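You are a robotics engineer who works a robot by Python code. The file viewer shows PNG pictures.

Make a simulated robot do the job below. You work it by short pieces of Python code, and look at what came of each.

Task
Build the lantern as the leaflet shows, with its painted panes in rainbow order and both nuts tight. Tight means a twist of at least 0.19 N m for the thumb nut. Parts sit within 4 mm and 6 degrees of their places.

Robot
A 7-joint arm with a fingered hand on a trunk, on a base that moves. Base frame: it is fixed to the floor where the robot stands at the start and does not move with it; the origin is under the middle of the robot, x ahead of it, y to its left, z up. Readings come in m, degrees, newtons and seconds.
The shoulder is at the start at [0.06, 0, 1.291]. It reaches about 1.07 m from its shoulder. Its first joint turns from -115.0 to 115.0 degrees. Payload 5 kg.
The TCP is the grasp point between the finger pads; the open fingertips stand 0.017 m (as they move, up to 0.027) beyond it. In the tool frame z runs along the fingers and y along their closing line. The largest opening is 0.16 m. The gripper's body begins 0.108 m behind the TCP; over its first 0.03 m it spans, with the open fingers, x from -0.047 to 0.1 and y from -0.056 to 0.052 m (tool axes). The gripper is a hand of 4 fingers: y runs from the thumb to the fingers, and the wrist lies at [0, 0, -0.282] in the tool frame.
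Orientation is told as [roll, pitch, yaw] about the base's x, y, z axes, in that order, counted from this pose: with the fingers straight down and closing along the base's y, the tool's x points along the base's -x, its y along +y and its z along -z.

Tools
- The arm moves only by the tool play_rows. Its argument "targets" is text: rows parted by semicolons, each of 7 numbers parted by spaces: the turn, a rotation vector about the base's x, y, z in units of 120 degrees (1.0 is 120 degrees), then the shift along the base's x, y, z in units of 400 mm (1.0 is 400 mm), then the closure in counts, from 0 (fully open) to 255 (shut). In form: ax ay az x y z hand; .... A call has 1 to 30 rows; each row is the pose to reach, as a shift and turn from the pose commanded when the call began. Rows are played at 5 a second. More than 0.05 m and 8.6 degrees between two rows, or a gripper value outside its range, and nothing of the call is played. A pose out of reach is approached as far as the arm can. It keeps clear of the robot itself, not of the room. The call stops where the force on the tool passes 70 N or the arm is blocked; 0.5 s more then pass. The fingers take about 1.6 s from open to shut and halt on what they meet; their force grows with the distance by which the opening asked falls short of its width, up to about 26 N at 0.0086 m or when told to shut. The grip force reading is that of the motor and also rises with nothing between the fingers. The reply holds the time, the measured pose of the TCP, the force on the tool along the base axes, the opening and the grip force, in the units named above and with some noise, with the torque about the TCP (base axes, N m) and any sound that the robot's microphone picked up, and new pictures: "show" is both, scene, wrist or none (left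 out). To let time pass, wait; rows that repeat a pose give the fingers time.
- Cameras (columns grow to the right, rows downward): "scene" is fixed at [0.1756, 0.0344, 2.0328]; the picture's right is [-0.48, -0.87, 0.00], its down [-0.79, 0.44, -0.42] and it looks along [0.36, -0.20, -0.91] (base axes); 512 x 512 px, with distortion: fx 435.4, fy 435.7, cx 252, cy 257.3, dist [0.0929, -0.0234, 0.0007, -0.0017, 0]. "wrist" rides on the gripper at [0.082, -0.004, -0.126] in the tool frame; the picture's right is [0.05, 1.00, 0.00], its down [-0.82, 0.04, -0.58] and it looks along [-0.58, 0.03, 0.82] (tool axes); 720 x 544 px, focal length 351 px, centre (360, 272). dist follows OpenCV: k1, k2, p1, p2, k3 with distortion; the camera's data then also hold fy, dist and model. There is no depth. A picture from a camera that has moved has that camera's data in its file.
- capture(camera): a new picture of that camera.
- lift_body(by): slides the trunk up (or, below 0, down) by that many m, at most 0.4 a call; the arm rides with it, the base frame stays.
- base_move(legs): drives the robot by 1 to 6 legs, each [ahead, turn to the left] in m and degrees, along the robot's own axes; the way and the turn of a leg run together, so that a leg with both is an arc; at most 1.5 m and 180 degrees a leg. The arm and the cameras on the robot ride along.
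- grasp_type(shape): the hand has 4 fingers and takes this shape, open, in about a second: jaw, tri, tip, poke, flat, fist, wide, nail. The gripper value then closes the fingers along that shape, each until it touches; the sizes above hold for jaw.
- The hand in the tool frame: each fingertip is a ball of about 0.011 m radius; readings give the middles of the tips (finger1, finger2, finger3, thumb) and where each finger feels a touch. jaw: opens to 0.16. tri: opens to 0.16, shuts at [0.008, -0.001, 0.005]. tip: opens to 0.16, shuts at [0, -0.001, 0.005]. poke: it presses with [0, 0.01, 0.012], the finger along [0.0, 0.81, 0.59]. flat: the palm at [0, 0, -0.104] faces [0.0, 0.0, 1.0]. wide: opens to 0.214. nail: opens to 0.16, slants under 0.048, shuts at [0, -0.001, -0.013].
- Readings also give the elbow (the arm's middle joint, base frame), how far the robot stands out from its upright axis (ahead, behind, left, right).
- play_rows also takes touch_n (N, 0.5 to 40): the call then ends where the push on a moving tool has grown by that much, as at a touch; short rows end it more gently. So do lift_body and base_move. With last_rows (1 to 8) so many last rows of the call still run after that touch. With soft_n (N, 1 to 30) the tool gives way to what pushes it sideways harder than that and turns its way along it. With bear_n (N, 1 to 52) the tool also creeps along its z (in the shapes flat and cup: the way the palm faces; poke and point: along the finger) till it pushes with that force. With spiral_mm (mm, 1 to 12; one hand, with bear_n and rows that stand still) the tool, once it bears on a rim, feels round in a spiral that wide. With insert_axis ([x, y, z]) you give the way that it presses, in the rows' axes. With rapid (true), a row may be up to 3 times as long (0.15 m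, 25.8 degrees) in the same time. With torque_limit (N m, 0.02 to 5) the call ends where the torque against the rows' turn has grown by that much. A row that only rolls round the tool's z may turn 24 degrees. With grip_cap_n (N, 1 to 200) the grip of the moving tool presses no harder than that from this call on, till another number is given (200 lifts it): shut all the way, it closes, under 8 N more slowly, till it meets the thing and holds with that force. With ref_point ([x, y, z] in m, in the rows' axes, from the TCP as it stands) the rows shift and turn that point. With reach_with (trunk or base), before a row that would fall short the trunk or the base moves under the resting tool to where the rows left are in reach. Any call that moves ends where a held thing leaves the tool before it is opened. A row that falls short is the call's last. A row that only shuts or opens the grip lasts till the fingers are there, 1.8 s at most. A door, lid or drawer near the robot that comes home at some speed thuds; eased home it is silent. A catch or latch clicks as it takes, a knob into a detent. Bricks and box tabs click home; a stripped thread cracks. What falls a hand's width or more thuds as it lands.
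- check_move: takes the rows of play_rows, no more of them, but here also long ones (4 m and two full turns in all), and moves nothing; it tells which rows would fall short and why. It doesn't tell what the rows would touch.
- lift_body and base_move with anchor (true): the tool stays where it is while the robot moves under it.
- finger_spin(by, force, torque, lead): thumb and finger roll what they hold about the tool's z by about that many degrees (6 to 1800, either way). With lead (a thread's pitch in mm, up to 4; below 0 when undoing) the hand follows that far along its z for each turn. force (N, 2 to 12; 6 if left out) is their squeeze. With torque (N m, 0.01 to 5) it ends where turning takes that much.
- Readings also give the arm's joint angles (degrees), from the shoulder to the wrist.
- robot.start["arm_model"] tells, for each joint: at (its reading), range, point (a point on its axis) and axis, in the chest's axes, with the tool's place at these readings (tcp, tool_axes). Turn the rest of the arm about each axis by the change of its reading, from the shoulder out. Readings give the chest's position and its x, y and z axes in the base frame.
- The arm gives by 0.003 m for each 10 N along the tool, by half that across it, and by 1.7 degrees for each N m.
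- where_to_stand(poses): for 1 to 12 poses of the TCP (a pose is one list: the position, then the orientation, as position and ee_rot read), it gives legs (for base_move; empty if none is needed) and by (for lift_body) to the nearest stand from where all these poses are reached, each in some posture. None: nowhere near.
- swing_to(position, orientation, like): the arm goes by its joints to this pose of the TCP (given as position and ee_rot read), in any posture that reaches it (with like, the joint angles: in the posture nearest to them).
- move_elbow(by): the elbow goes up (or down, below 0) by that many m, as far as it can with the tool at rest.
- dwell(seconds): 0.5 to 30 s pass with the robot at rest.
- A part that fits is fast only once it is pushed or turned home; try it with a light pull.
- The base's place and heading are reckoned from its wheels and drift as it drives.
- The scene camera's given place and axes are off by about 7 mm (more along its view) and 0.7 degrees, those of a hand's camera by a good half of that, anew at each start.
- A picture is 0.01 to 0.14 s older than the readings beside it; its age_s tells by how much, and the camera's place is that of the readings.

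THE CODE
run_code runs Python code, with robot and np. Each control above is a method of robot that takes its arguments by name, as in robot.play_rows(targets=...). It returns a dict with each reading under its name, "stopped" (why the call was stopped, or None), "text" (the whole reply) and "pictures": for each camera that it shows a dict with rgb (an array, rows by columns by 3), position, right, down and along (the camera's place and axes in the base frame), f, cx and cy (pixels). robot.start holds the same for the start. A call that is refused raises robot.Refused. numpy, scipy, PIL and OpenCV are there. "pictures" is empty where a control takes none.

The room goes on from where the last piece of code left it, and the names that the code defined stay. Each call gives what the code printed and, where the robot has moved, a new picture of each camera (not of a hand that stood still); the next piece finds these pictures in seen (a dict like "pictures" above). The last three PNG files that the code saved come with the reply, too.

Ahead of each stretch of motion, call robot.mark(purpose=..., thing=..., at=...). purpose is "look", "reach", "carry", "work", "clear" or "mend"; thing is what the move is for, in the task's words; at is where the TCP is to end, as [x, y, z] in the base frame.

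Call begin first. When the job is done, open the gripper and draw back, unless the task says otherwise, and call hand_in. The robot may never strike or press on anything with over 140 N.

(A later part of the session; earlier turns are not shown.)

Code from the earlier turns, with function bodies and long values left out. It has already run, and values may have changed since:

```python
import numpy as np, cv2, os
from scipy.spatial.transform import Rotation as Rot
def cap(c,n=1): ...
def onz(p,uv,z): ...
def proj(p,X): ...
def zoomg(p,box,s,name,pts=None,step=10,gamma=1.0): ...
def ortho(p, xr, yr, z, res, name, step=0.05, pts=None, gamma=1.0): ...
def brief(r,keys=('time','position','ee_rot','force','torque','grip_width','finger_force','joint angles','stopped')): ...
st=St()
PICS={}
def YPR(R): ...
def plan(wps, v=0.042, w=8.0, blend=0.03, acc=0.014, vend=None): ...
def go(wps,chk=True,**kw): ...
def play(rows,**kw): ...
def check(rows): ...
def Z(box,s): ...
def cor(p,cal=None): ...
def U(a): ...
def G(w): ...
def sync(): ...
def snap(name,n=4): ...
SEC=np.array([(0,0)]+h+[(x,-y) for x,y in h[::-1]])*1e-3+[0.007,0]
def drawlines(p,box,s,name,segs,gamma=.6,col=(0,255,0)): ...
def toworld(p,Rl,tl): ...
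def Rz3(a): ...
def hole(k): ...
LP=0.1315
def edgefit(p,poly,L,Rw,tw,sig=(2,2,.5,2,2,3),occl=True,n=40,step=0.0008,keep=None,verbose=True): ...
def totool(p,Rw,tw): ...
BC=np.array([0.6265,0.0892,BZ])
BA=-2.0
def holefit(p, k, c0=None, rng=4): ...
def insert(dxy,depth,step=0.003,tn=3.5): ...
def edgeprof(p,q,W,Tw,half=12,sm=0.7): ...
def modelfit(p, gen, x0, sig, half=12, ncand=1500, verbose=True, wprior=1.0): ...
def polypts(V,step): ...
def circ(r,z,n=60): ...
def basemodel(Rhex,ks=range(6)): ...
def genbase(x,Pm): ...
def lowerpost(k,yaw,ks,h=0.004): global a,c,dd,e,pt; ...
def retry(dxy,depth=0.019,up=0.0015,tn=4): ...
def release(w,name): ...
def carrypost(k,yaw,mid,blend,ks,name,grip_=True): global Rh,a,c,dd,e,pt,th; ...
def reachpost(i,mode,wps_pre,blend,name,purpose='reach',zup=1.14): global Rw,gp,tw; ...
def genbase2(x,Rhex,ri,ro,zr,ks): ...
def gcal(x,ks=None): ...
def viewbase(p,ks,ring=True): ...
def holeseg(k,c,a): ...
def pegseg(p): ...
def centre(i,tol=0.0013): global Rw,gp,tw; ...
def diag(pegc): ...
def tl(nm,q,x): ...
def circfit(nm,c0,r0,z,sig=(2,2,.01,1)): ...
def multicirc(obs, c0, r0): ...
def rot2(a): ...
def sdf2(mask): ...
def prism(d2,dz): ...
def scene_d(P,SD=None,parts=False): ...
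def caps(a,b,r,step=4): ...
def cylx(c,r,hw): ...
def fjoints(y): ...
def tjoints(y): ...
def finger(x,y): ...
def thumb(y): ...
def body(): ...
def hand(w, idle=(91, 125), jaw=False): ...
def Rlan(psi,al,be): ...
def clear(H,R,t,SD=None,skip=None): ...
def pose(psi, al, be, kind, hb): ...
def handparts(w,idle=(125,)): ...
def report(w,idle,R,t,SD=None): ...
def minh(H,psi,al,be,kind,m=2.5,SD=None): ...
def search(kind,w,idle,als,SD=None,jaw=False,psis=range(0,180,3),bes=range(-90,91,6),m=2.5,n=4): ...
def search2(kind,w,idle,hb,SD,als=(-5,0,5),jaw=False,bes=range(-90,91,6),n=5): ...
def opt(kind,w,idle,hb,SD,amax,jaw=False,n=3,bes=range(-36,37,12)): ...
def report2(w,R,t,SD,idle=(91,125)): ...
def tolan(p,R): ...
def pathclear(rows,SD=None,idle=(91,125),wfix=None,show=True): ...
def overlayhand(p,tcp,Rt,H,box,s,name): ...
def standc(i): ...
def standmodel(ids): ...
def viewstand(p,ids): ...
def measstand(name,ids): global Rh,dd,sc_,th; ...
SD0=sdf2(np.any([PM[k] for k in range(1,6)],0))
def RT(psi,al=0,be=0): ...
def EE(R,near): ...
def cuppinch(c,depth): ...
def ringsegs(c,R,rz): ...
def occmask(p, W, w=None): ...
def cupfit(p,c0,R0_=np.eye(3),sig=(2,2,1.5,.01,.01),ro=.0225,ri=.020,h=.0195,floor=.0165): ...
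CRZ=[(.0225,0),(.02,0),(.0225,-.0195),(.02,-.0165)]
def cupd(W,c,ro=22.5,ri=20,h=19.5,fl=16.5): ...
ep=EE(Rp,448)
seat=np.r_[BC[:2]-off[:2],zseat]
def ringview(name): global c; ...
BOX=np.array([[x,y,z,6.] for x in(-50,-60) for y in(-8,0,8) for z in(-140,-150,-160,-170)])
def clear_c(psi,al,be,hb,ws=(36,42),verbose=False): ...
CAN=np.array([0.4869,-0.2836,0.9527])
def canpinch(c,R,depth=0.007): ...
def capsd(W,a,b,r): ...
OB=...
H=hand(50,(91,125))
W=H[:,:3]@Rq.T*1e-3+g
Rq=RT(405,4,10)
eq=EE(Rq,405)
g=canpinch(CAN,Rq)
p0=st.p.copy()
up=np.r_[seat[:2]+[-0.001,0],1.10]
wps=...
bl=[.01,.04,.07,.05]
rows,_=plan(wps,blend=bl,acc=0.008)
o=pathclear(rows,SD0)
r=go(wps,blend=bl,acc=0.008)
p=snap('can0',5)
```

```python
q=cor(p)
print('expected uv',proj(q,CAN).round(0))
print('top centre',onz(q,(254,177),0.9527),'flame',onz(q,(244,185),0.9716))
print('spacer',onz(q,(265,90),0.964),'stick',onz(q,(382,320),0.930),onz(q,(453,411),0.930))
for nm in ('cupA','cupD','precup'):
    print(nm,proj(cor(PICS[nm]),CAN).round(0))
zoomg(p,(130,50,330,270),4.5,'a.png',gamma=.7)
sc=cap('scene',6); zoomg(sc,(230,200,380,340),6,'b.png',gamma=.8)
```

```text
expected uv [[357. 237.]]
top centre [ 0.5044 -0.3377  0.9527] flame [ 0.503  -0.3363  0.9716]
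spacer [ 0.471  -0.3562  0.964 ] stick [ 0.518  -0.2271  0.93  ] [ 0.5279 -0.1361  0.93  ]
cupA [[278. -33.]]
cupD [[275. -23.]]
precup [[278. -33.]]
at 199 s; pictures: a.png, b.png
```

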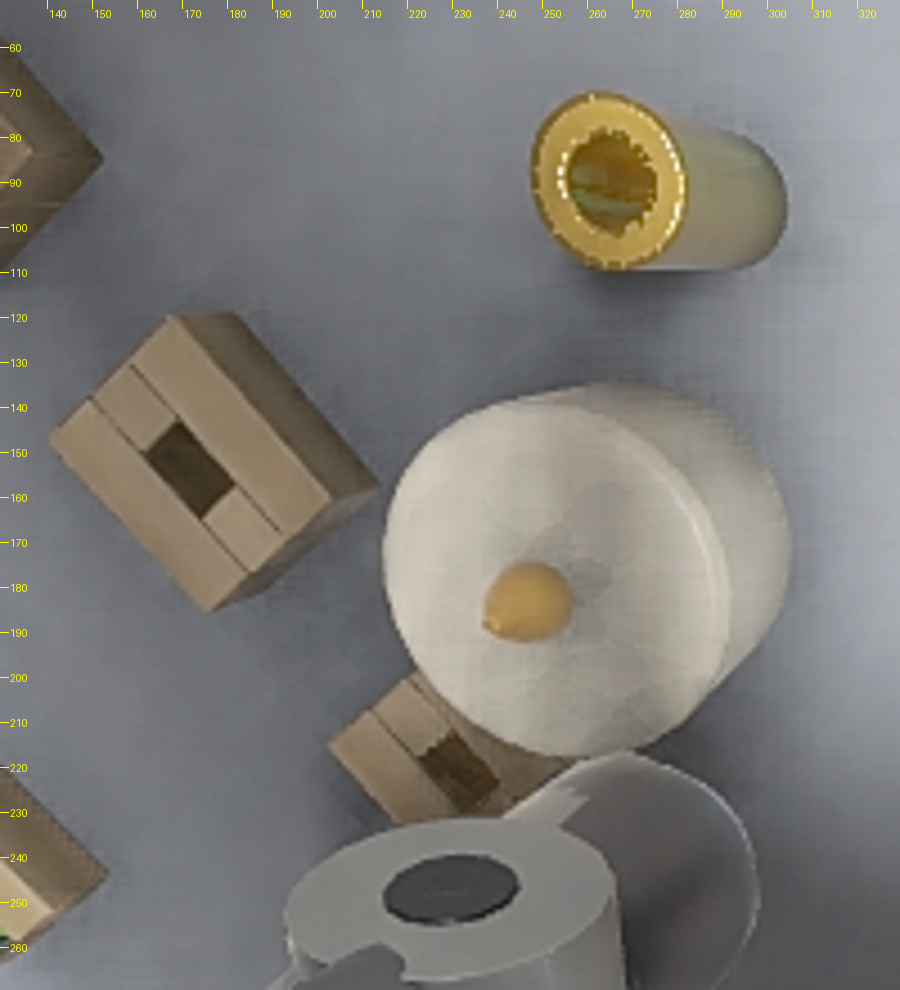

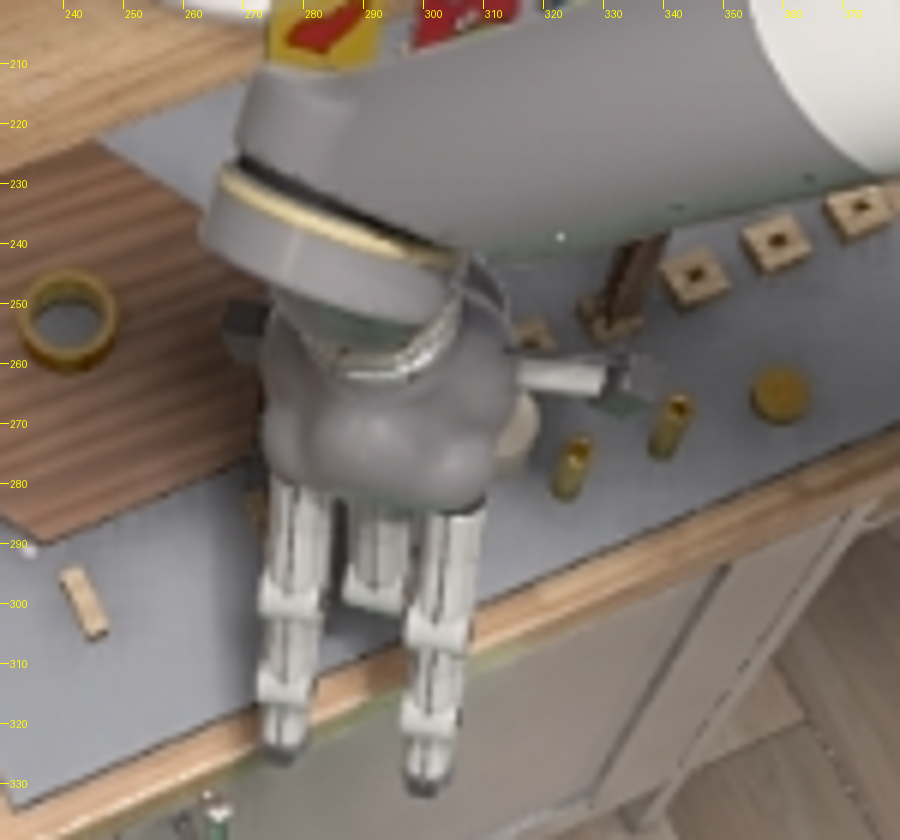

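```python
print(r['text'])
for (pp,R_,g_) in rows:
    H=np.vstack([hand(160*(1-g_/255),(91,125)),BOX]); W=H[:,:3]@R_.T*1e-3+pp
    d=np.minimum(capsd(W,CAN-[0,0,.03],CAN-[0,0,.01],.0185),capsd(W,CAN,CAN+[0,0,.015],.004))-H[:,3]*1e-3
    print(pp.round(3),YPR(R_).round(0),round(g_),round(d.min()*1e3))
```

```text
time: 198.9
position: [0.4866, -0.2816, 0.9785]
ee_rot: [-3.9, 10.2, 44.9]
force: [0.4, 0.5, 0.3]
torque: [-0.02, 0.0, -0.02]
grip_width: 0.0487
finger_force: 0.0
shape: tip
fingertips: [[0.0303, 0.1255, -0.0143], [0.0001, 0.0366, 0.0069], [-0.0297, 0.1242, -0.015], [0.0001, -0.0361, 0.0036]]
joint angles: [51.3, 47.3, 56.6, 131.7, -90.4, 60.1, -103.8]
elbow: [0.2891, -0.3944, 1.5403]
joints allow a turn about the tool's z of: [280.0, -60.0]
trunk travel left (down, up): [-0.904, 0.086]
robot x, y, heading: [0.074, -0.1222, -13.4]
stands out: [0.524, 0.302, 0.345, 0.345]
chest position: [0.0728, -0.1239, 1.2955]
chest axes: [[0.973, -0.2308, -0.0003], [0.2308, 0.973, -0.0002], [0.0003, 0.0001, 1.0]]
[0.645 0.087 0.959] [88. -0.  4.] 241 320
[0.645 0.087 0.973] [88. -0.  4.] 241 322
[0.646 0.087 0.996] [88. -0.  4.] 241 326
[0.646 0.088 1.026] [88. -0.  4.] 241 332
[0.647 0.088 1.064] [88. -0.  4.] 241 343
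[0.647 0.088 1.106] [88. -0.  4.] 241 359
[0.647 0.088 1.148] [88.  0.  4.] 241 378
[0.636 0.065 1.178] [85.  1.  4.] 236 377
[0.618 0.028 1.178] [81.  2.  3.] 229 350
[ 0.599 -0.01   1.177] [77.  3.  2.] 222 323
[ 0.581 -0.048  1.175] [73.  4.  1.] 215 297
[ 0.564 -0.085  1.169] [68.  5.  0.] 208 271
[ 0.548 -0.122  1.158] [64.  6. -1.] 202 237
[ 0.534 -0.158  1.141] [60.  7. -1.] 196 199
[ 0.52  -0.194  1.124] [56.  8. -2.] 190 163
[ 0.507 -0.229  1.106] [51.  9. -3.] 184 131
[ 0.494 -0.263  1.085] [47.  9. -4.] 179 104
[ 0.487 -0.28   1.052] [45. 10. -4.] 176 70
[ 0.487 -0.282  1.022] [45. 10. -4.] 175 44
[ 0.487 -0.282  0.999] [45. 10. -4.] 175 28
[ 0.487 -0.282  0.985] [45. 10. -4.] 175 20
[ 0.487 -0.282  0.979] [45. 10. -4.] 175 16
at 199 s; pictures: none, as the robot has not moved
```

```python
def cylpts(q,c,r_,h):
    v=q['position']-c; L=[circ(r_,0,70)]
    b=circ(r_,-h,70); k=(b[0][:,:2]@v[:2])>r_*r_*1.3; L.append((b[0][k],b[1][k]))
    return np.vstack([l[0] for l in L]),np.vstack([l[1] for l in L])
c0=np.array([0.5044,-0.3377,0.9527]); P0,T0=cylpts(q,c0,.017,.0347); k=~occmask(p,P0+c0); P0,T0=P0[k],T0[k]
def gen(x):
    P=P0.copy(); P[:,:2]*=(17+x[3])/17; top=P0[:,2]>-.01; P[top,2]=x[2]*1e-3
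    return P+c0+np.r_[x[:2],0]*1e-3,T0
x=modelfit(p,gen,np.zeros(4),(2,2,5,2),half=14,wprior=.3)
cn=c0+x[:3]*1e-3; rc=(17+x[3])*1e-3; print(cn,rc)
drawlines(p,(190,110,330,250),6,'a.png',ringsegs(cn,np.eye(3),[(rc,0),(rc,0.918-cn[2])]))
z=Z((130,50,330,270),4.5)
for zt in (0.9335,):
    print('stand2',[onz(q,z(*uv),zt).round(4) for uv in[(48,438),(170,315),(330,498),(208,612)]])
    print('stand2 foot',onz(q,z(380,488),0.918),onz(q,z(235,310),0.918))
# previous size check
pp=PICS['cupD']; drawlines(pp,(180,0,380,100),4.5,'b.png',ringsegs(CAN,np.eye(3),[(.0185,0),(.0185,-.0347),(rc,0)]))
```

```text
fit [ 2.43  0.53 -2.62  1.68] [-181, -181, -181] 97
[ 0.5068 -0.3372  0.9501] 0.01867570828933845
stand2 [array([ 0.5455, -0.3891,  0.9335]), array([ 0.5237, -0.3873,  0.9335]), array([ 0.5257, -0.3632,  0.9335]), array([ 0.5476, -0.3648,  0.9335])]
stand2 foot [ 0.527  -0.3633  0.918 ] [ 0.5241 -0.3879  0.918 ]
at 199 s; pictures: a.png, b.png
```

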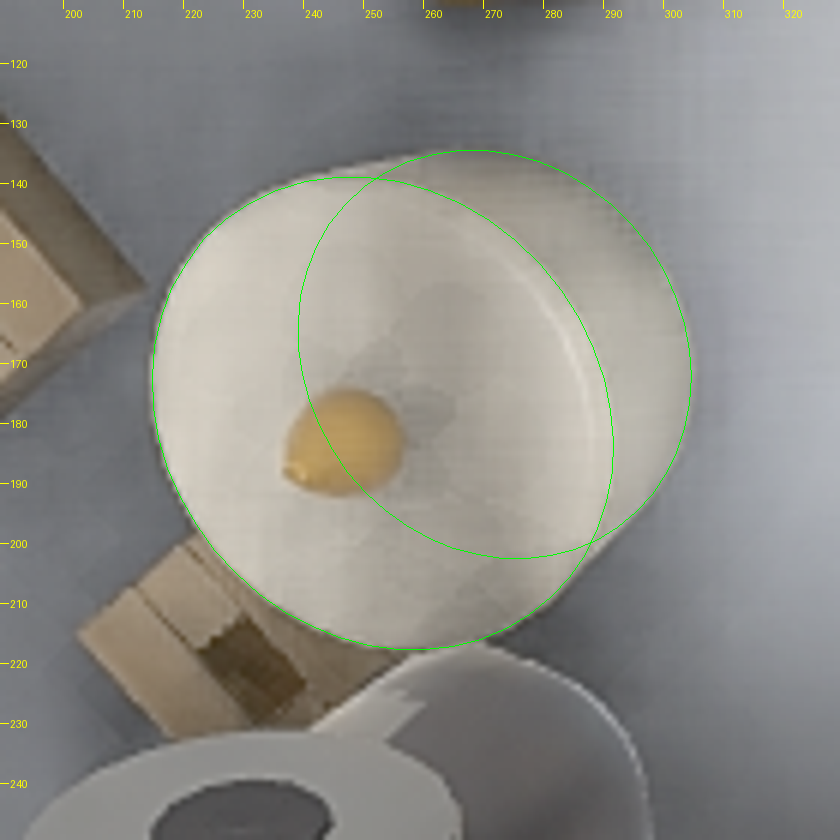

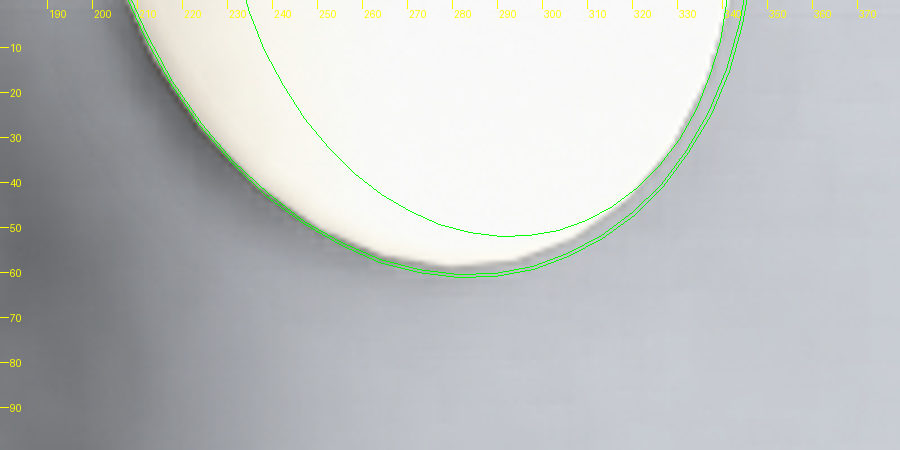

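```python
CAN=cn.copy(); Rq=RT(420,4,10); eq=EE(Rq,420); g=canpinch(CAN,Rq,0.0065)
OB2=dict(OB); OB2['flame']=(CAN,CAN+[0,0,.018],.004); OB2['pane']=((0.6086,-0.3565,.93),(0.6086,-0.3565,1.049),.003); OB2['pane2']=((0.606,-0.385,.93),(0.606,-0.385,1.049),.003)
def obclear(rows,OBS,idle=(91,125)):
    out={k:[] for k in OBS}
    for pp,R_,g_ in rows:
        H=np.vstack([hand(160*(1-g_/255),idle),BOX]); W=H[:,:3]@R_.T*1e-3+pp
        for k,v in OBS.items(): out[k].append(round((capsd(W,*v)-H[:,3]*1e-3).min()*1e3))
    for k in out: print(k,out[k])
wps=[((st.p+g)/2*[1,1,0]+[0.004,0.002,0.986],(413,10,-4),None),(g+[0,0,.035],eq,G(.05)),(g+[0,0,.018],eq,G(.05))]
rows,_=plan(wps,blend=[.02,.012],acc=0.007); obclear(rows+[(g,Rq,G(.05))],OB2); print(check(rows))
```

```text
post [63, 59, 53, 45, 38, 36, 36, 30]
sp1 [47, 47, 49, 41, 26, 20, 19, 19]
sp2 [88, 86, 83, 78, 73, 69, 69, 69]
stick [55, 56, 55, 58, 63, 61, 59, 52]
flame [12, 10, 10, 15, 20, 20, 20, 20]
pane [58, 52, 42, 31, 24, 22, 22, 22]
pane2 [74, 67, 57, 43, 34, 32, 32, 32]
every row is in reach
fingertips at the last pose, as now bent (base frame): [[0.383, -0.295, 0.976], [0.475, -0.317, 0.955], [0.413, -0.244, 0.965], [0.538, -0.353, 0.963]]
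at 199 s; pictures: scene, wrist
```

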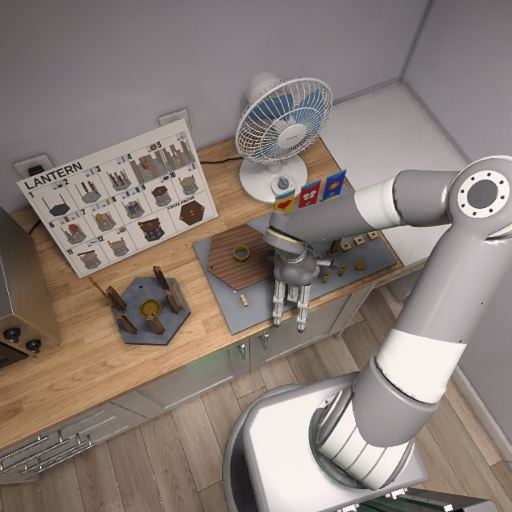

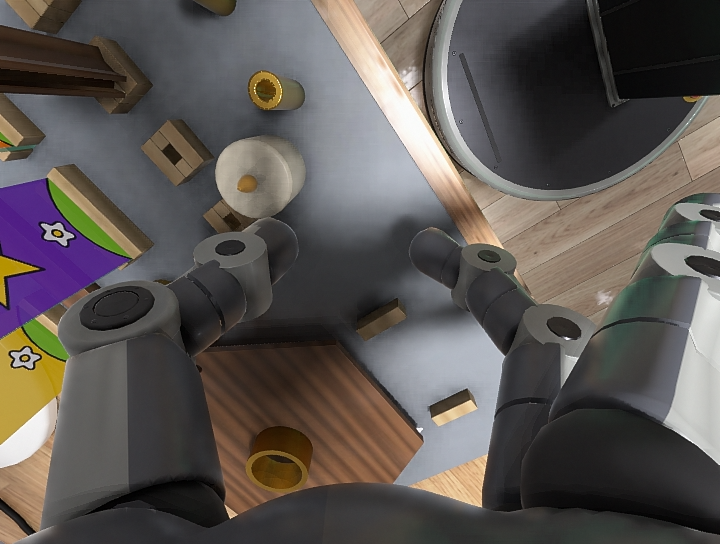

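```python
robot.mark(purpose='reach',thing='candle',at=list(g))
r=go(wps,blend=[.02,.012],acc=0.007); sync(); brief(r); print((st.p-g)*1e3,r.get('touch'))
def canfit(p,c0,R0_=np.eye(3),sig=(2,2,.7,.01,.01),r_=.0187,h=.032):
    q=cor(p); P,T=cylpts(dict(position=R0_.T@(q['position']-c0)),np.zeros(3),r_,h); k=~occmask(p,P@R0_.T+c0); P,T=P[k],T[k]
    def gen(x): R=Rot.from_rotvec(np.radians([x[3],x[4],0])).as_matrix()@R0_; return P@R.T+c0+x[:3]*1e-3,T@R.T
    x=modelfit(p,gen,np.zeros(5),sig,half=14,ncand=1000); return c0+x[:3]*1e-3,Rot.from_rotvec(np.radians([x[3],x[4],0])).as_matrix()@R0_
p=snap('can1',5); cn,Rn=canfit(p,CAN); g=canpinch(cn,Rq,0.0065); print(cn,'tool err',(st.R.T@(st.p-g)*1e3).round(1),((st.p-g)*1e3).round(1))
drawlines(p,(260,140,460,320),4.5,'a.png',ringsegs(cn,Rn,[(.0187,0),(.0187,-.032)]))
```

```text
{'time': 200.6, 'position': [0.5056, -0.3337, 0.9656], 'ee_rot': [-4.0, 9.9, 59.9], 'force': [-1.3, 0.0, 0.3], 'torque': [0.03, 0.03, 0.02], 'grip_width': 0.0487, 'finger_force': 0.1, 'joint angles': [54.6, 49.4, 53.8, 128.0, -94.3, 57.4, -121.9], 'stopped': None}
[ 1.2924  2.2887 16.7782] None
fit [ 0.5   2.74 -0.59 -0.    0.  ] [-179, -179, -179] 95
[ 0.5073 -0.3344  0.9495] tool err [  3.   -2.1 -17. ] [ 0.8 -0.5 17.4]
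at 201 s; pictures: scene, wrist, a.png
```

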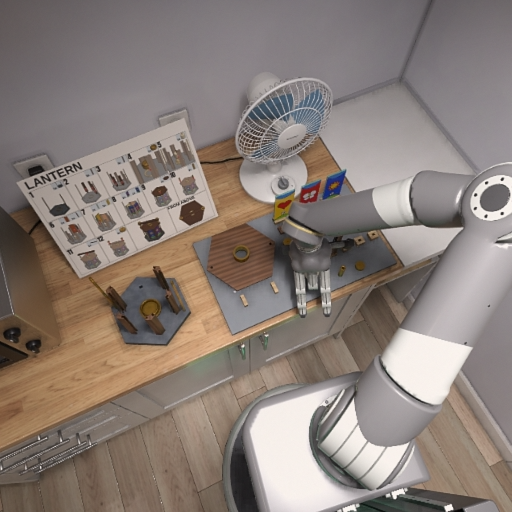

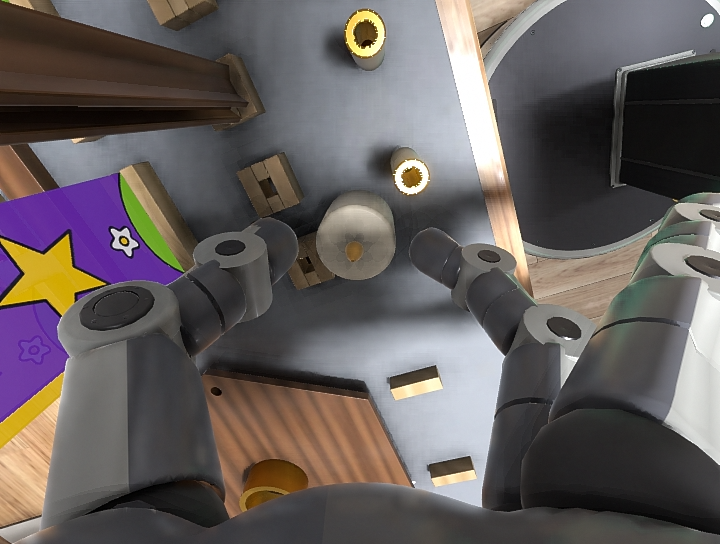

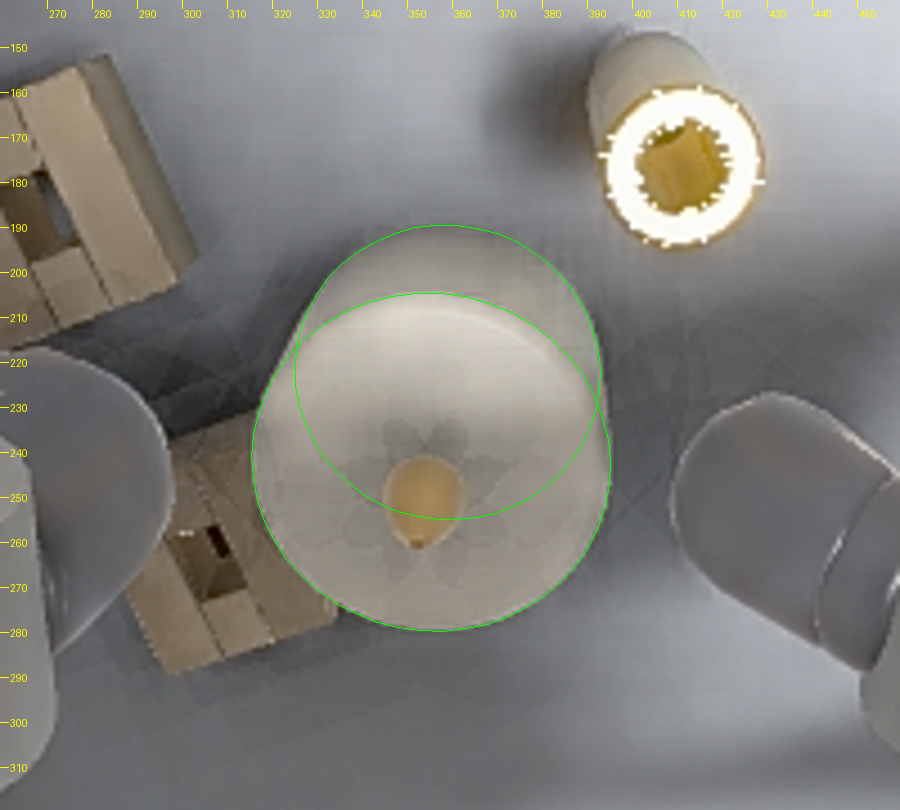

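```python
r=go([(g,EE(st.R,420),G(.046))],acc=0.005,v=0.007,chk=False,touch_n=3); sync(); brief(r); print((st.p-g)*1e3,r.get('touch'))
p=snap('can2',5); cn,Rn=canfit(p,cn); g=canpinch(cn,Rq,0.0065); print(cn,'tool err',(st.R.T@(st.p-g)*1e3).round(1),((st.p-g)*1e3).round(1))
drawlines(p,(260,140,460,320),4.5,'a.png',ringsegs(cn,Rn,[(.0187,0),(.0187,-.032)]))
```

```text
STOPPED stopped in row 4: the force on the tool changed by as much as was asked; the commanded pose now lies on the row's line, as far along as the tool got
{'time': 202.1, 'position': [0.5073, -0.3341, 0.9497], 'ee_rot': [-4.1, 10.0, 59.9], 'force': [0.1, 1.0, 1.2], 'torque': [-0.03, -0.03, -0.01], 'grip_width': 0.0471, 'finger_force': 0.0, 'joint angles': [53.1, 50.9, 51.7, 127.7, -96.4, 56.4, -119.7], 'stopped': "stopped in row 4: the force on the tool changed by as much as was asked; the commanded pose now lies on the row's line, as far along as the tool got"}
[ 0.3445 -0.6072  1.622 ] [None, None, None, [0.006, -0.039, 0.019]]
fit [-0.84 -0.66 -0.55 -0.    0.  ] [-194, -194, -194] 96
[ 0.5065 -0.3351  0.9489] tool err [-0.2 -1.2 -2.2] [1.2 0.1 2.2]
at 202 s; pictures: scene, wrist, a.png
```

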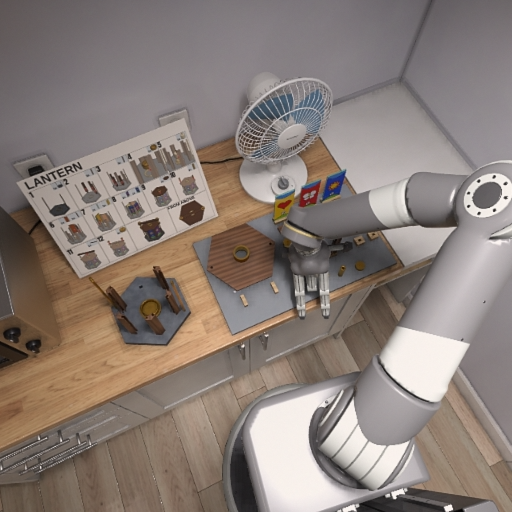

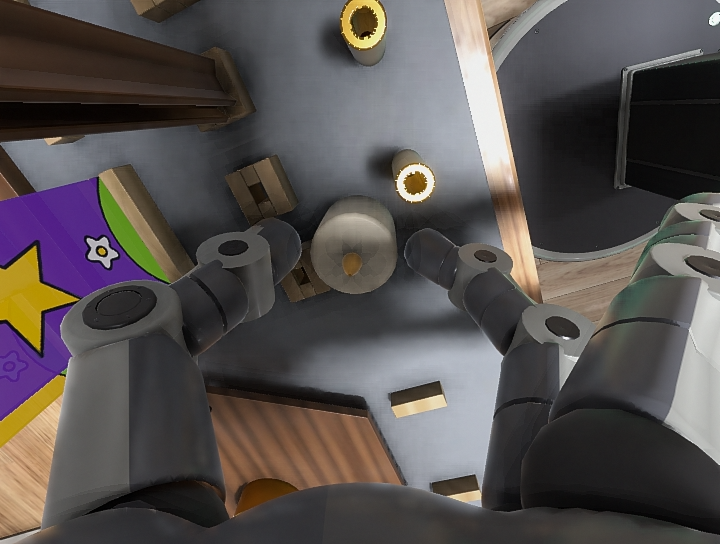

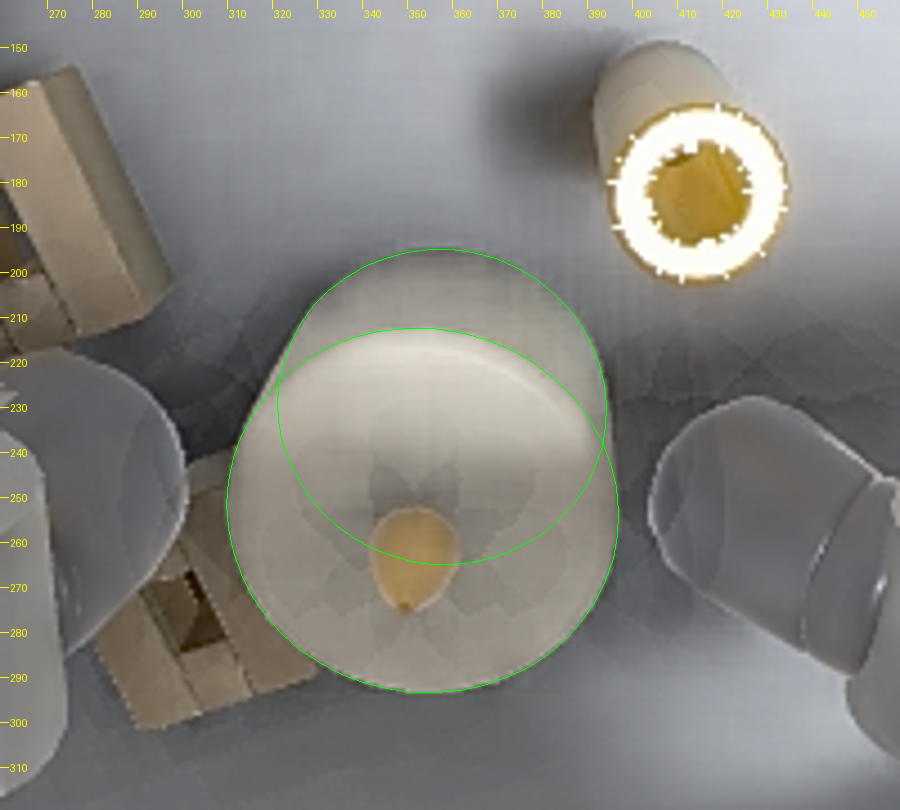

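```python
Rk=st.R.copy(); p0=st.p.copy(); sh=np.array([-0.001,0.0006,0])
r=play([(p0+sh,Rk,G(.040)),(p0+sh-[0,0,.001],Rk,G(.040)),(p0+sh-[0,0,.0024],Rk,G(.040))],touch_n=3); sync(); brief(r); print((st.p-g)*1e3,r.get('touch'))
```

```text
{'time': 203.5, 'position': [0.5048, -0.3336, 0.9491], 'ee_rot': [-4.0, 10.0, 59.9], 'force': [0.0, 0.0, -0.5], 'torque': [-0.02, 0.0, 0.0], 'grip_width': 0.0405, 'finger_force': 0.0, 'joint angles': [53.1, 50.8, 51.5, 127.9, -96.4, 56.2, -119.5], 'stopped': "stopped in row 3: the force on the tool changed by as much as was asked; the commanded pose now lies on the row's line, as far along as the tool got"}
[-0.3145  0.7701  1.2617] None
at 203 s; pictures: scene, wrist
```

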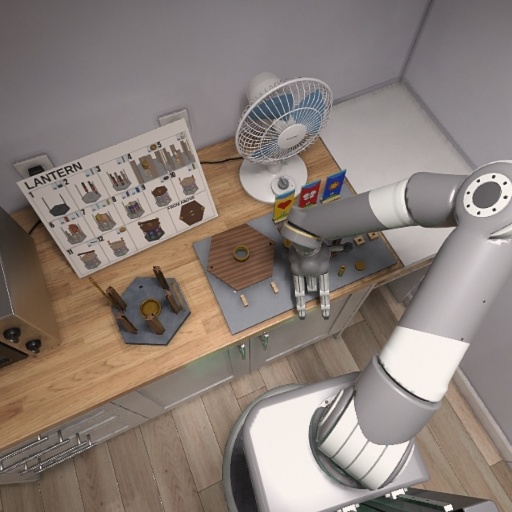

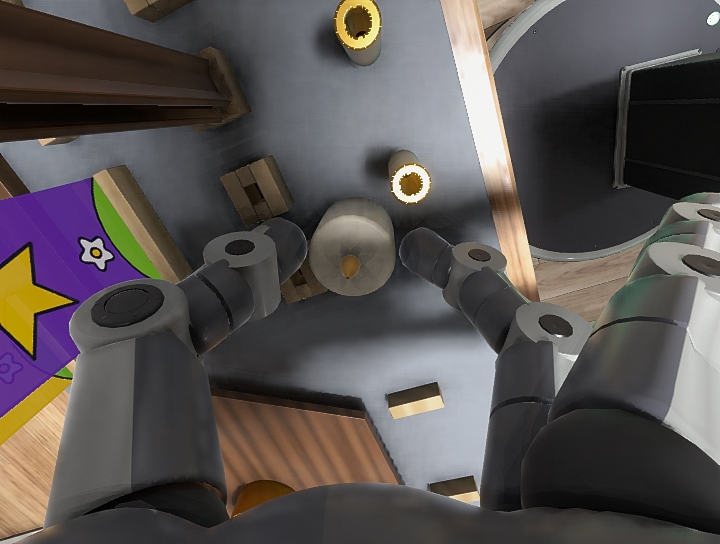

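```python
p=snap('can3',5); cn,Rn=canfit(p,cn); g=canpinch(cn,Rq,0.0065); d=st.p-g; print(cn,'tool err',(st.R.T@d*1e3).round(1),(d*1e3).round(1))
dz=min(max(d[2],0),0.002); tg=st.p-np.r_[d[:2],dz]
r=play([(tg,st.R,G(.040)),(tg,st.R,255),(tg,st.R,255)],grip_cap_n=9); sync(); brief(r); print(r.get('touch'),r['fingertips'])
p=snap('can4',5); cn,Rn=canfit(p,cn,sig=(2,2,.7,2,2)); Rcn,tcn=totool(p,Rn,cn); print(cn,tcn*1e3)
for t in r.get('touch',[]):
    if t: print('touch - top',((st.p+st.R@np.array(t)-cn)*1e3).round(1))
```

```text
fit [-0.53  0.98 -0.01 -0.    0.  ] [-177, -177, -177] 92
[ 0.506  -0.3341  0.9489] tool err [ 0.3 -0.4 -1.2] [ 0.2 -0.2  1.3]
{'time': 205.1, 'position': [0.5046, -0.3322, 0.9485], 'ee_rot': [-4.0, 10.0, 59.9], 'force': [0.1, 0.0, -0.5], 'torque': [0.01, -0.02, 0.02], 'grip_width': 0.0319, 'finger_force': 8.6, 'joint angles': [53.0, 51.0, 51.4, 127.8, -96.6, 56.2, -119.3], 'stopped': None}
[None, [-0.0004, 0.0185, 0.0072], None, [0.0001, -0.0196, 0.0034]] [[0.0295, 0.106, 0.0], [0.0002, 0.0257, 0.0063], [-0.0298, 0.1051, -0.0001], [0.0003, -0.0293, 0.0042]]
fit [-0.41  0.54  0.6  -0.47  0.44] [-160, -160, -160] 86
[ 0.5056 -0.3336  0.9495] [ 0.3826 -1.5557 -1.0131]
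touch - top [-17.3   8.9  -9.6]
touch - top [15.7 -9.4 -3.2]
at 205 s; pictures: scene, wrist
```

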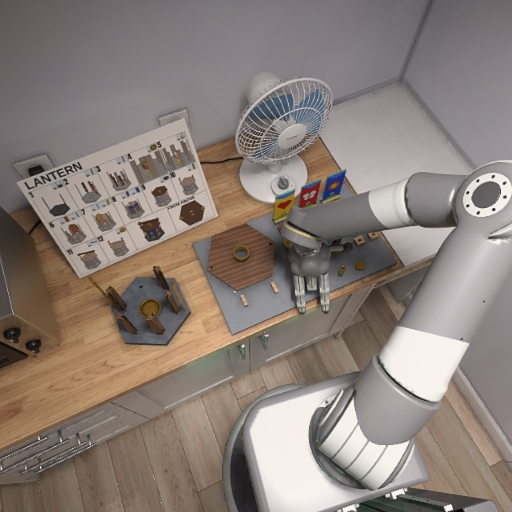

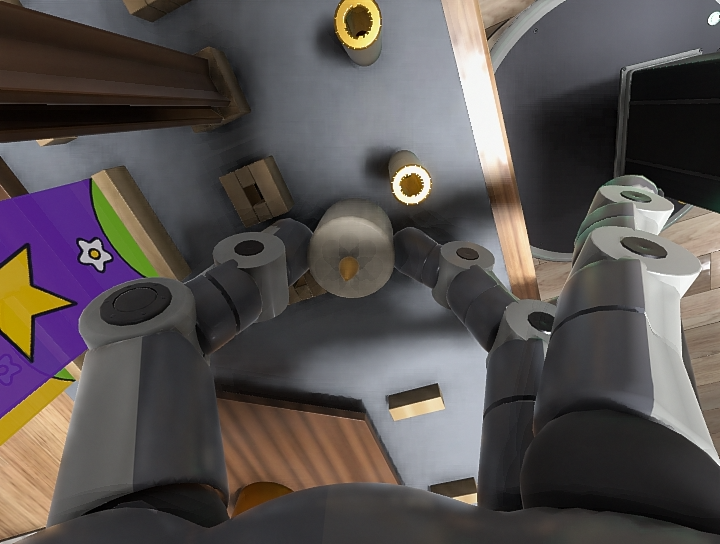

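```python
Rn=np.eye(3); Rcn,tcn=totool(p,Rn,cn); tcn[:2]=[0.0005,-0.0012]
Rz_=RT(287,4,10); ez=EE(Rz_,287); BC2=BC+[-0.0002,0.0006,0.0008]
ctop=BC2+[0,0,0.003+0.032]; cseat=ctop-Rz_@tcn; print(cseat,ez)
ab=np.r_[cseat[:2],1.098]
wps=[(st.p+[0,0,.07],None,255),([0.52,-0.20,1.17],(380,10,-4),255),([0.60,0.02,1.20],(300,10,-4),255),(np.r_[cseat[:2],1.19],ez,255),(ab,ez,255)]
bl=[.04,.07,.05,.04]
rows,_=plan(wps,blend=bl,acc=0.009,w=8.4); print(len(rows)); o=pathclear(rows,SD0,wfix=33,idle=(91,100)); obclear(rows[:9],{k:OB2[k] for k in('post','pane','pane2','sp1')},idle=(91,)); print(check(rows))
assert o[:,0].min()>8 and o[:,1].min()>12
robot.mark(purpose='carry',thing='candle',at=list(cseat))
r=go(wps,blend=bl,acc=0.009,w=8.4); sync(); brief(r); print(r.get('touch'),(st.p-ab)*1e3)
p=snap('can5',5); c,a=viewbase(p,[0]); print(c,a)
```

```text
[0.6275 0.0898 0.9608] [287.  10.  -4.]
24
clear post [99, 99, 99, 99, 99, 99, 99, 99, 99, 99, 99, 99, 107, 107, 106, 107, 109, 112, 116, 106, 76, 54, 40, 35] 
      rod  [99, 99, 99, 99, 99, 99, 99, 99, 99, 99, 99, 41, 40, 35, 38, 46, 46, 48, 47, 38, 23, 19, 19, 19] plate/counter [99. 99.]
post [35, 39, 40, 49, 78, 111, 147, 181, 210]
pane [37, 37, 37, 45, 71, 103, 134, 163, 187]
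pane2 [47, 47, 47, 57, 85, 118, 153, 183, 208]
sp1 [19, 20, 32, 62, 102, 139, 178, 211, 238]
every row is in reach
fingertips at the last pose, as now bent (base frame): [[0.72, 0.15, 1.095], [0.652, 0.099, 1.09], [0.736, 0.093, 1.085], [0.6, 0.082, 1.096]]
{'time': 210.5, 'position': [0.6265, 0.0899, 1.0978], 'ee_rot': [-4.1, 9.9, -73.1], 'force': [0.0, -1.3, 0.3], 'torque': [0.04, -0.04, 0.03], 'grip_width': 0.0315, 'finger_force': 9.0, 'joint angles': [4.6, 43.5, 51.9, 99.0, -45.3, 66.5, 6.4], 'stopped': None}
[None, [0.0001, 0.0175, 0.0067], None, [-0.0001, -0.0188, 0.0041]] [-1.0878 -0.283  -0.2174]
fit [-0.65 -0.22  0.72  0.  ] [-563, -563, -563] 314
[0.6258 0.089  0.9269] -1.995935642217862
at 211 s; pictures: scene, wrist
```

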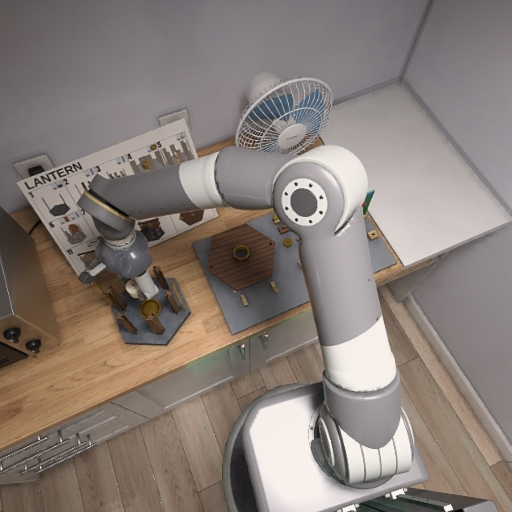

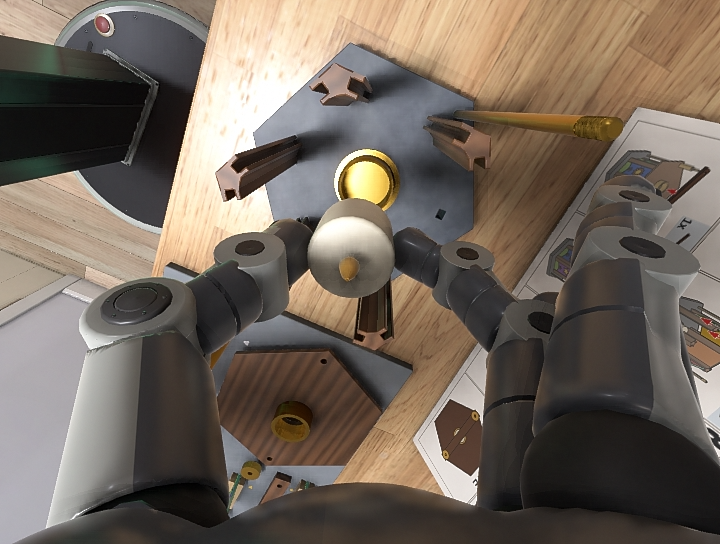

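```python
cn,Rn=canfit(p,*toworld(p,Rcn,tcn)[::-1],sig=(1.5,1.5,1.5,3,3)); print('candle in hand',totool(p,Rn,cn)[1]*1e3,'tilt',Rn[:,2].round(3))
cu,Ru=cupfit(p,c+[0,0,.0195],sig=(1.5,1.5,2,.01,.01),floor=None); print('cup-c',((cu-c)*1e3).round(1))
for k in (1,2,3,5):
    Rk_,tk_=edgefit(p,SEC,LP,Rz3(BA+60*k),hole(k)+(c-BC)+[0,0,LP],sig=(2,2,.5,1,1,2)); print(k,((tk_-hole(k)-(c-BC)-[0,0,LP])*1e3).round(1))
drawlines(p,(300,130,420,310),5,'a.png',ringsegs(cn,Rn,[(.0187,0),(.0187,-.032)])+ringsegs(cu,Ru,CRZ[:2]))
zoomg(p,(300,130,420,310),5,'b.png',gamma=1)
print(r['fingertips'])
Rl,t=tolan(cseat,Rz_)
for dz in (0,15,60): print(dz); report2(33,Rl,t+[0,0,dz],SD0,idle=(91,))
```

```text
fit [-0.29 -0.12  0.23  0.44  0.17] [-207, -207, -207] 88
candle in hand [ 0.5089 -1.5289 -1.2194] tilt [ 0.004 -0.004  1.   ]
fit [-1.08  0.19 -2.26 -0.   -0.  ] [-413, -413, -413] 208
cup-c [-1.1  0.2 17.2]
edgefit [-0.01 -0.19  0.06  0.1   0.07 -0.56] [-709, -709, -709, -709, -709, -709] 451
1 [ 0.2 -0.1  0.1]
edgefit [-0.02  0.32 -0.11 -0.09  0.08  0.3 ] [-924, -924, -924, -924, -924, -924] 458
2 [-0.3 -0.2 -0.1]
edgefit [ 0.33  0.84 -0.3  -0.26  0.28 -0.01] [-1025, -1025, -1025, -1025, -1025, -1024] 498
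3 [-0.4 -0.8 -0.3]
edgefit [-0.02 -0.01  0.27  0.55  1.05 -0.82] [-831, -829, -829, -829, -829, -829] 546
5 [-0.   0.   0.3]
[[0.03, 0.1052, 0.0], [0.0002, 0.0257, 0.0063], [-0.0297, 0.1006, 0.0033], [0.0003, -0.0293, 0.0042]]
0
  f2      post/rod/plate/counter [23.4 46.  16.  29. ] at tool [ 0. 27.  6.]
  thumb   post/rod/plate/counter [ 3.  28.3 20.1 33.1] at tool [ 16. -71. -41.]
  body    post/rod/plate/counter [  2.1  18.7 129.9 142.9] at tool [ -39.   14. -116.]
  f3_91   post/rod/plate/counter [13.3 75.4  7.2 20.2] at tool [-30.  91.   5.]
  f1_91   post/rod/plate/counter [ 4.2 18.7 18.2 30.6] at tool [ 42.  61. -51.]
15
  f2      post/rod/plate/counter [23.4 46.  31.  44. ] at tool [10. 49. -1.]
  thumb   post/rod/plate/counter [ 3.  28.3 35.1 48.1] at tool [ 16. -71. -41.]
  body    post/rod/plate/counter [ 16.6  18.7 144.9 157.9] at tool [ -39.   14. -116.]
  f3_91   post/rod/plate/counter [16.8 75.4 22.2 35.2] at tool [ -30.   38. -106.]
  f1_91   post/rod/plate/counter [ 4.2 18.7 33.  45.6] at tool [ 42.  61. -51.]
60
  f2      post/rod/plate/counter [23.4 46.  76.  89. ] at tool [10. 49. -1.]
  thumb   post/rod/plate/counter [ 7.8 28.3 80.1 93.1] at tool [ 16. -61. -37.]
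  body    post/rod/plate/counter [ 60.3  19.6 189.9 202.9] at tool [ -39.  -46. -116.]
  f3_91   post/rod/plate/counter [40.5 75.4 67.2 80.2] at tool [-30.  56. -75.]
  f1_91   post/rod/plate/counter [11.5 18.7 77.8 90.6] at tool [ 30.  76. -40.]
at 211 s; pictures: a.png, b.png
```

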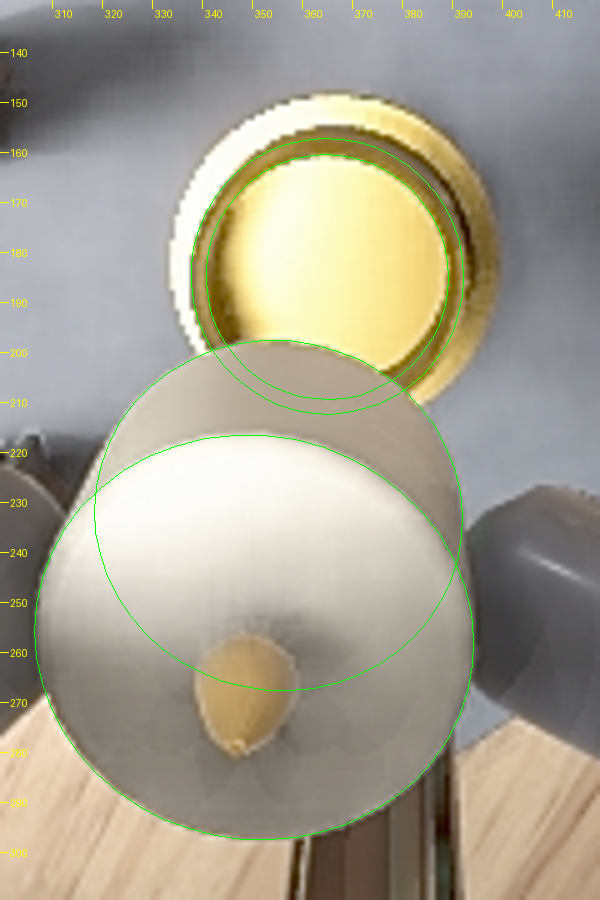

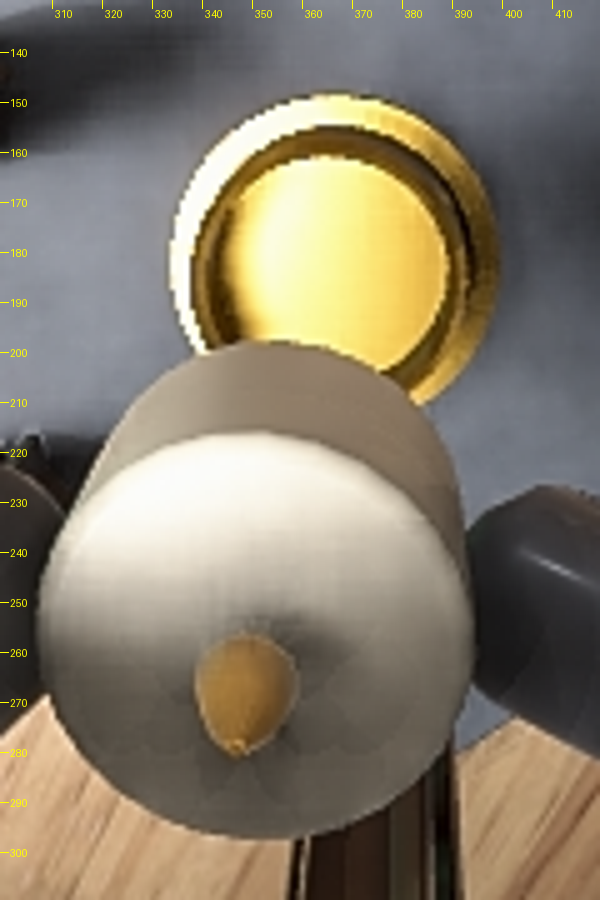

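```python
Rcn,tcn=totool(p,Rn,cn)
cupc=np.r_[cu[:2]+[0.0006,0.0002],c[2]]
cseat=cupc+[0,0,0.035]-Rz_@tcn; tgt=cseat+[0,0,.023]; print(tgt,st.p)
robot.mark(purpose='carry',thing='candle',at=list(cseat))
r=go([(tgt,ez,255)],acc=0.006,v=0.02,touch_n=3,chk=False); sync(); brief(r); print(r.get('touch'),(st.p-tgt)*1e3)
p=snap('can6',6); c,a=viewbase(p,[0],ring=False); print(c,a)
cn,Rn=canfit(p,*toworld(p,Rcn,tcn)[::-1],sig=(1.5,1.5,1.5,3,3)); print('candle in hand',totool(p,Rn,cn)[1]*1e3,'tilt',Rn[:,2].round(3))
print('bottom - base centre',((cn+Rn@[0,0,-.032]-c)*1e3).round(1))
drawlines(p,(290,150,420,310),5,'a.png',ringsegs(cn,Rn,[(.0187,0),(.0187,-.032)])+ringsegs(c+[-.001,0,.0195],np.eye(3),CRZ[:2]))
zoomg(p,(290,150,420,310),5,'b.png',gamma=.7)
```

```text
[0.6268 0.0895 0.9835] [0.6264 0.0896 1.0978]
{'time': 215.5, 'position': [0.6292, 0.0903, 0.9832], 'ee_rot': [-3.8, 10.3, -73.0], 'force': [0.2, 0.4, 0.9], 'torque': [0.01, 0.03, -0.01], 'grip_width': 0.0319, 'finger_force': 9.7, 'joint angles': [0.6, 53.9, 45.2, 99.9, -49.6, 53.9, 13.4], 'stopped': None}
[None, [0.0002, 0.0178, 0.0069], None, [-0.0001, -0.0183, 0.0034]] [ 0.4508  1.1092 -0.1015]
fit [-0.87  1.17  0.96 -0.01] [-252, -252, -252] 194
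[0.6256 0.0904 0.9272] -2.006503784500178
fit [0.36 0.11 0.12 0.09 0.7 ] [-192, -192, -192] 87
candle in hand [ 0.5266 -1.1668 -1.3593] tilt [ 0.014 -0.014  1.   ]
bottom - base centre [ 0.1  0.6 25.8]
at 215 s; pictures: scene, wrist, a.png, b.png
```

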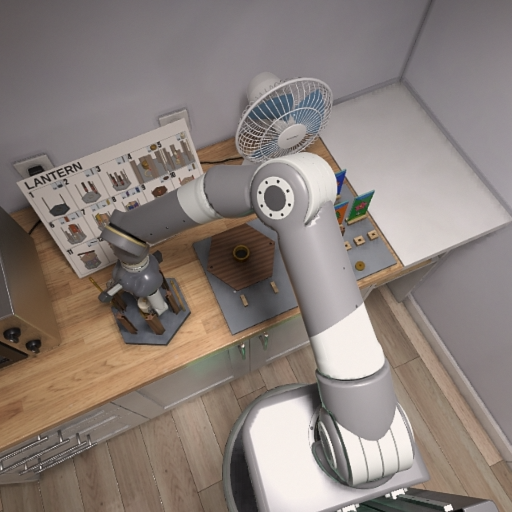

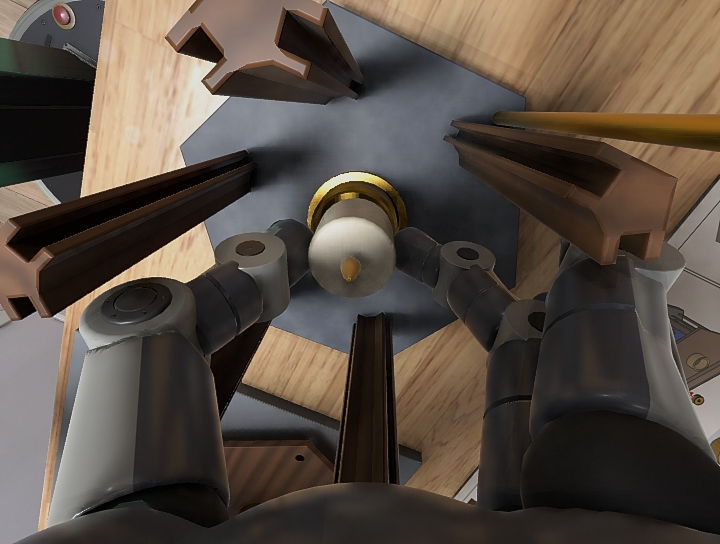

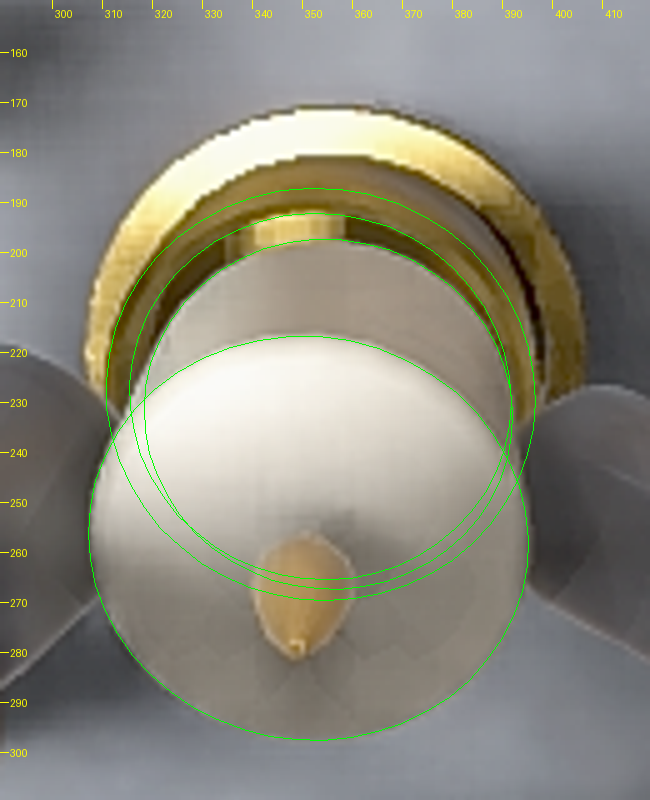

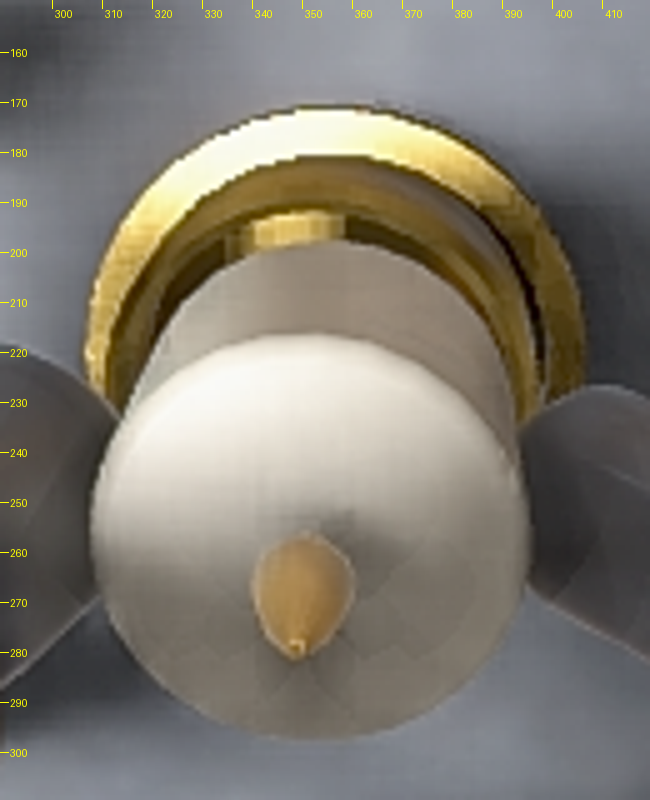

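```python
Rcn,tcn=totool(p,Rn,cn)
r=insert(np.array([-0.0011,-0.0006]),0.024,step=0.003,tn=3); print(r['torque'],r.get('touch'))
p=snap('can7',6); c,a=viewbase(p,[0],ring=False)
cn,Rn=canfit(p,*toworld(p,Rcn,tcn)[::-1],sig=(1.5,1.5,1.5,3,3)); print('candle in hand',totool(p,Rn,cn)[1]*1e3,'tilt',Rn[:,2].round(3))
print('bottom - base centre',((cn+Rn@[0,0,-.032]-c)*1e3).round(1))
zoomg(p,(290,150,420,310),5,'b.png',gamma=.7)
```

```text
moved [  0.1  -2.  -18.8] [-0.1, -0.9, 0.8] 9.4 stopped in row 9: the force on the tool changed by as much as was asked; the commanded pose now lies on the row's line, as far along as the tool got None
[0.01, 0.0, 0.0] [None, [0.0004, 0.0175, 0.0068], None, [-0.0001, -0.0184, 0.0033]]
fit [-0.35  0.24  1.31  0.08] [-219, -219, -219] 194
fit [0.01 0.12 0.47 0.06 0.23] [-170, -170, -170] 87
candle in hand [ 0.7204 -1.1459 -1.8025] tilt [ 0.016 -0.014  1.   ]
bottom - base centre [-0.4 -0.3  7.1]
at 218 s; pictures: scene, wrist, b.png
```

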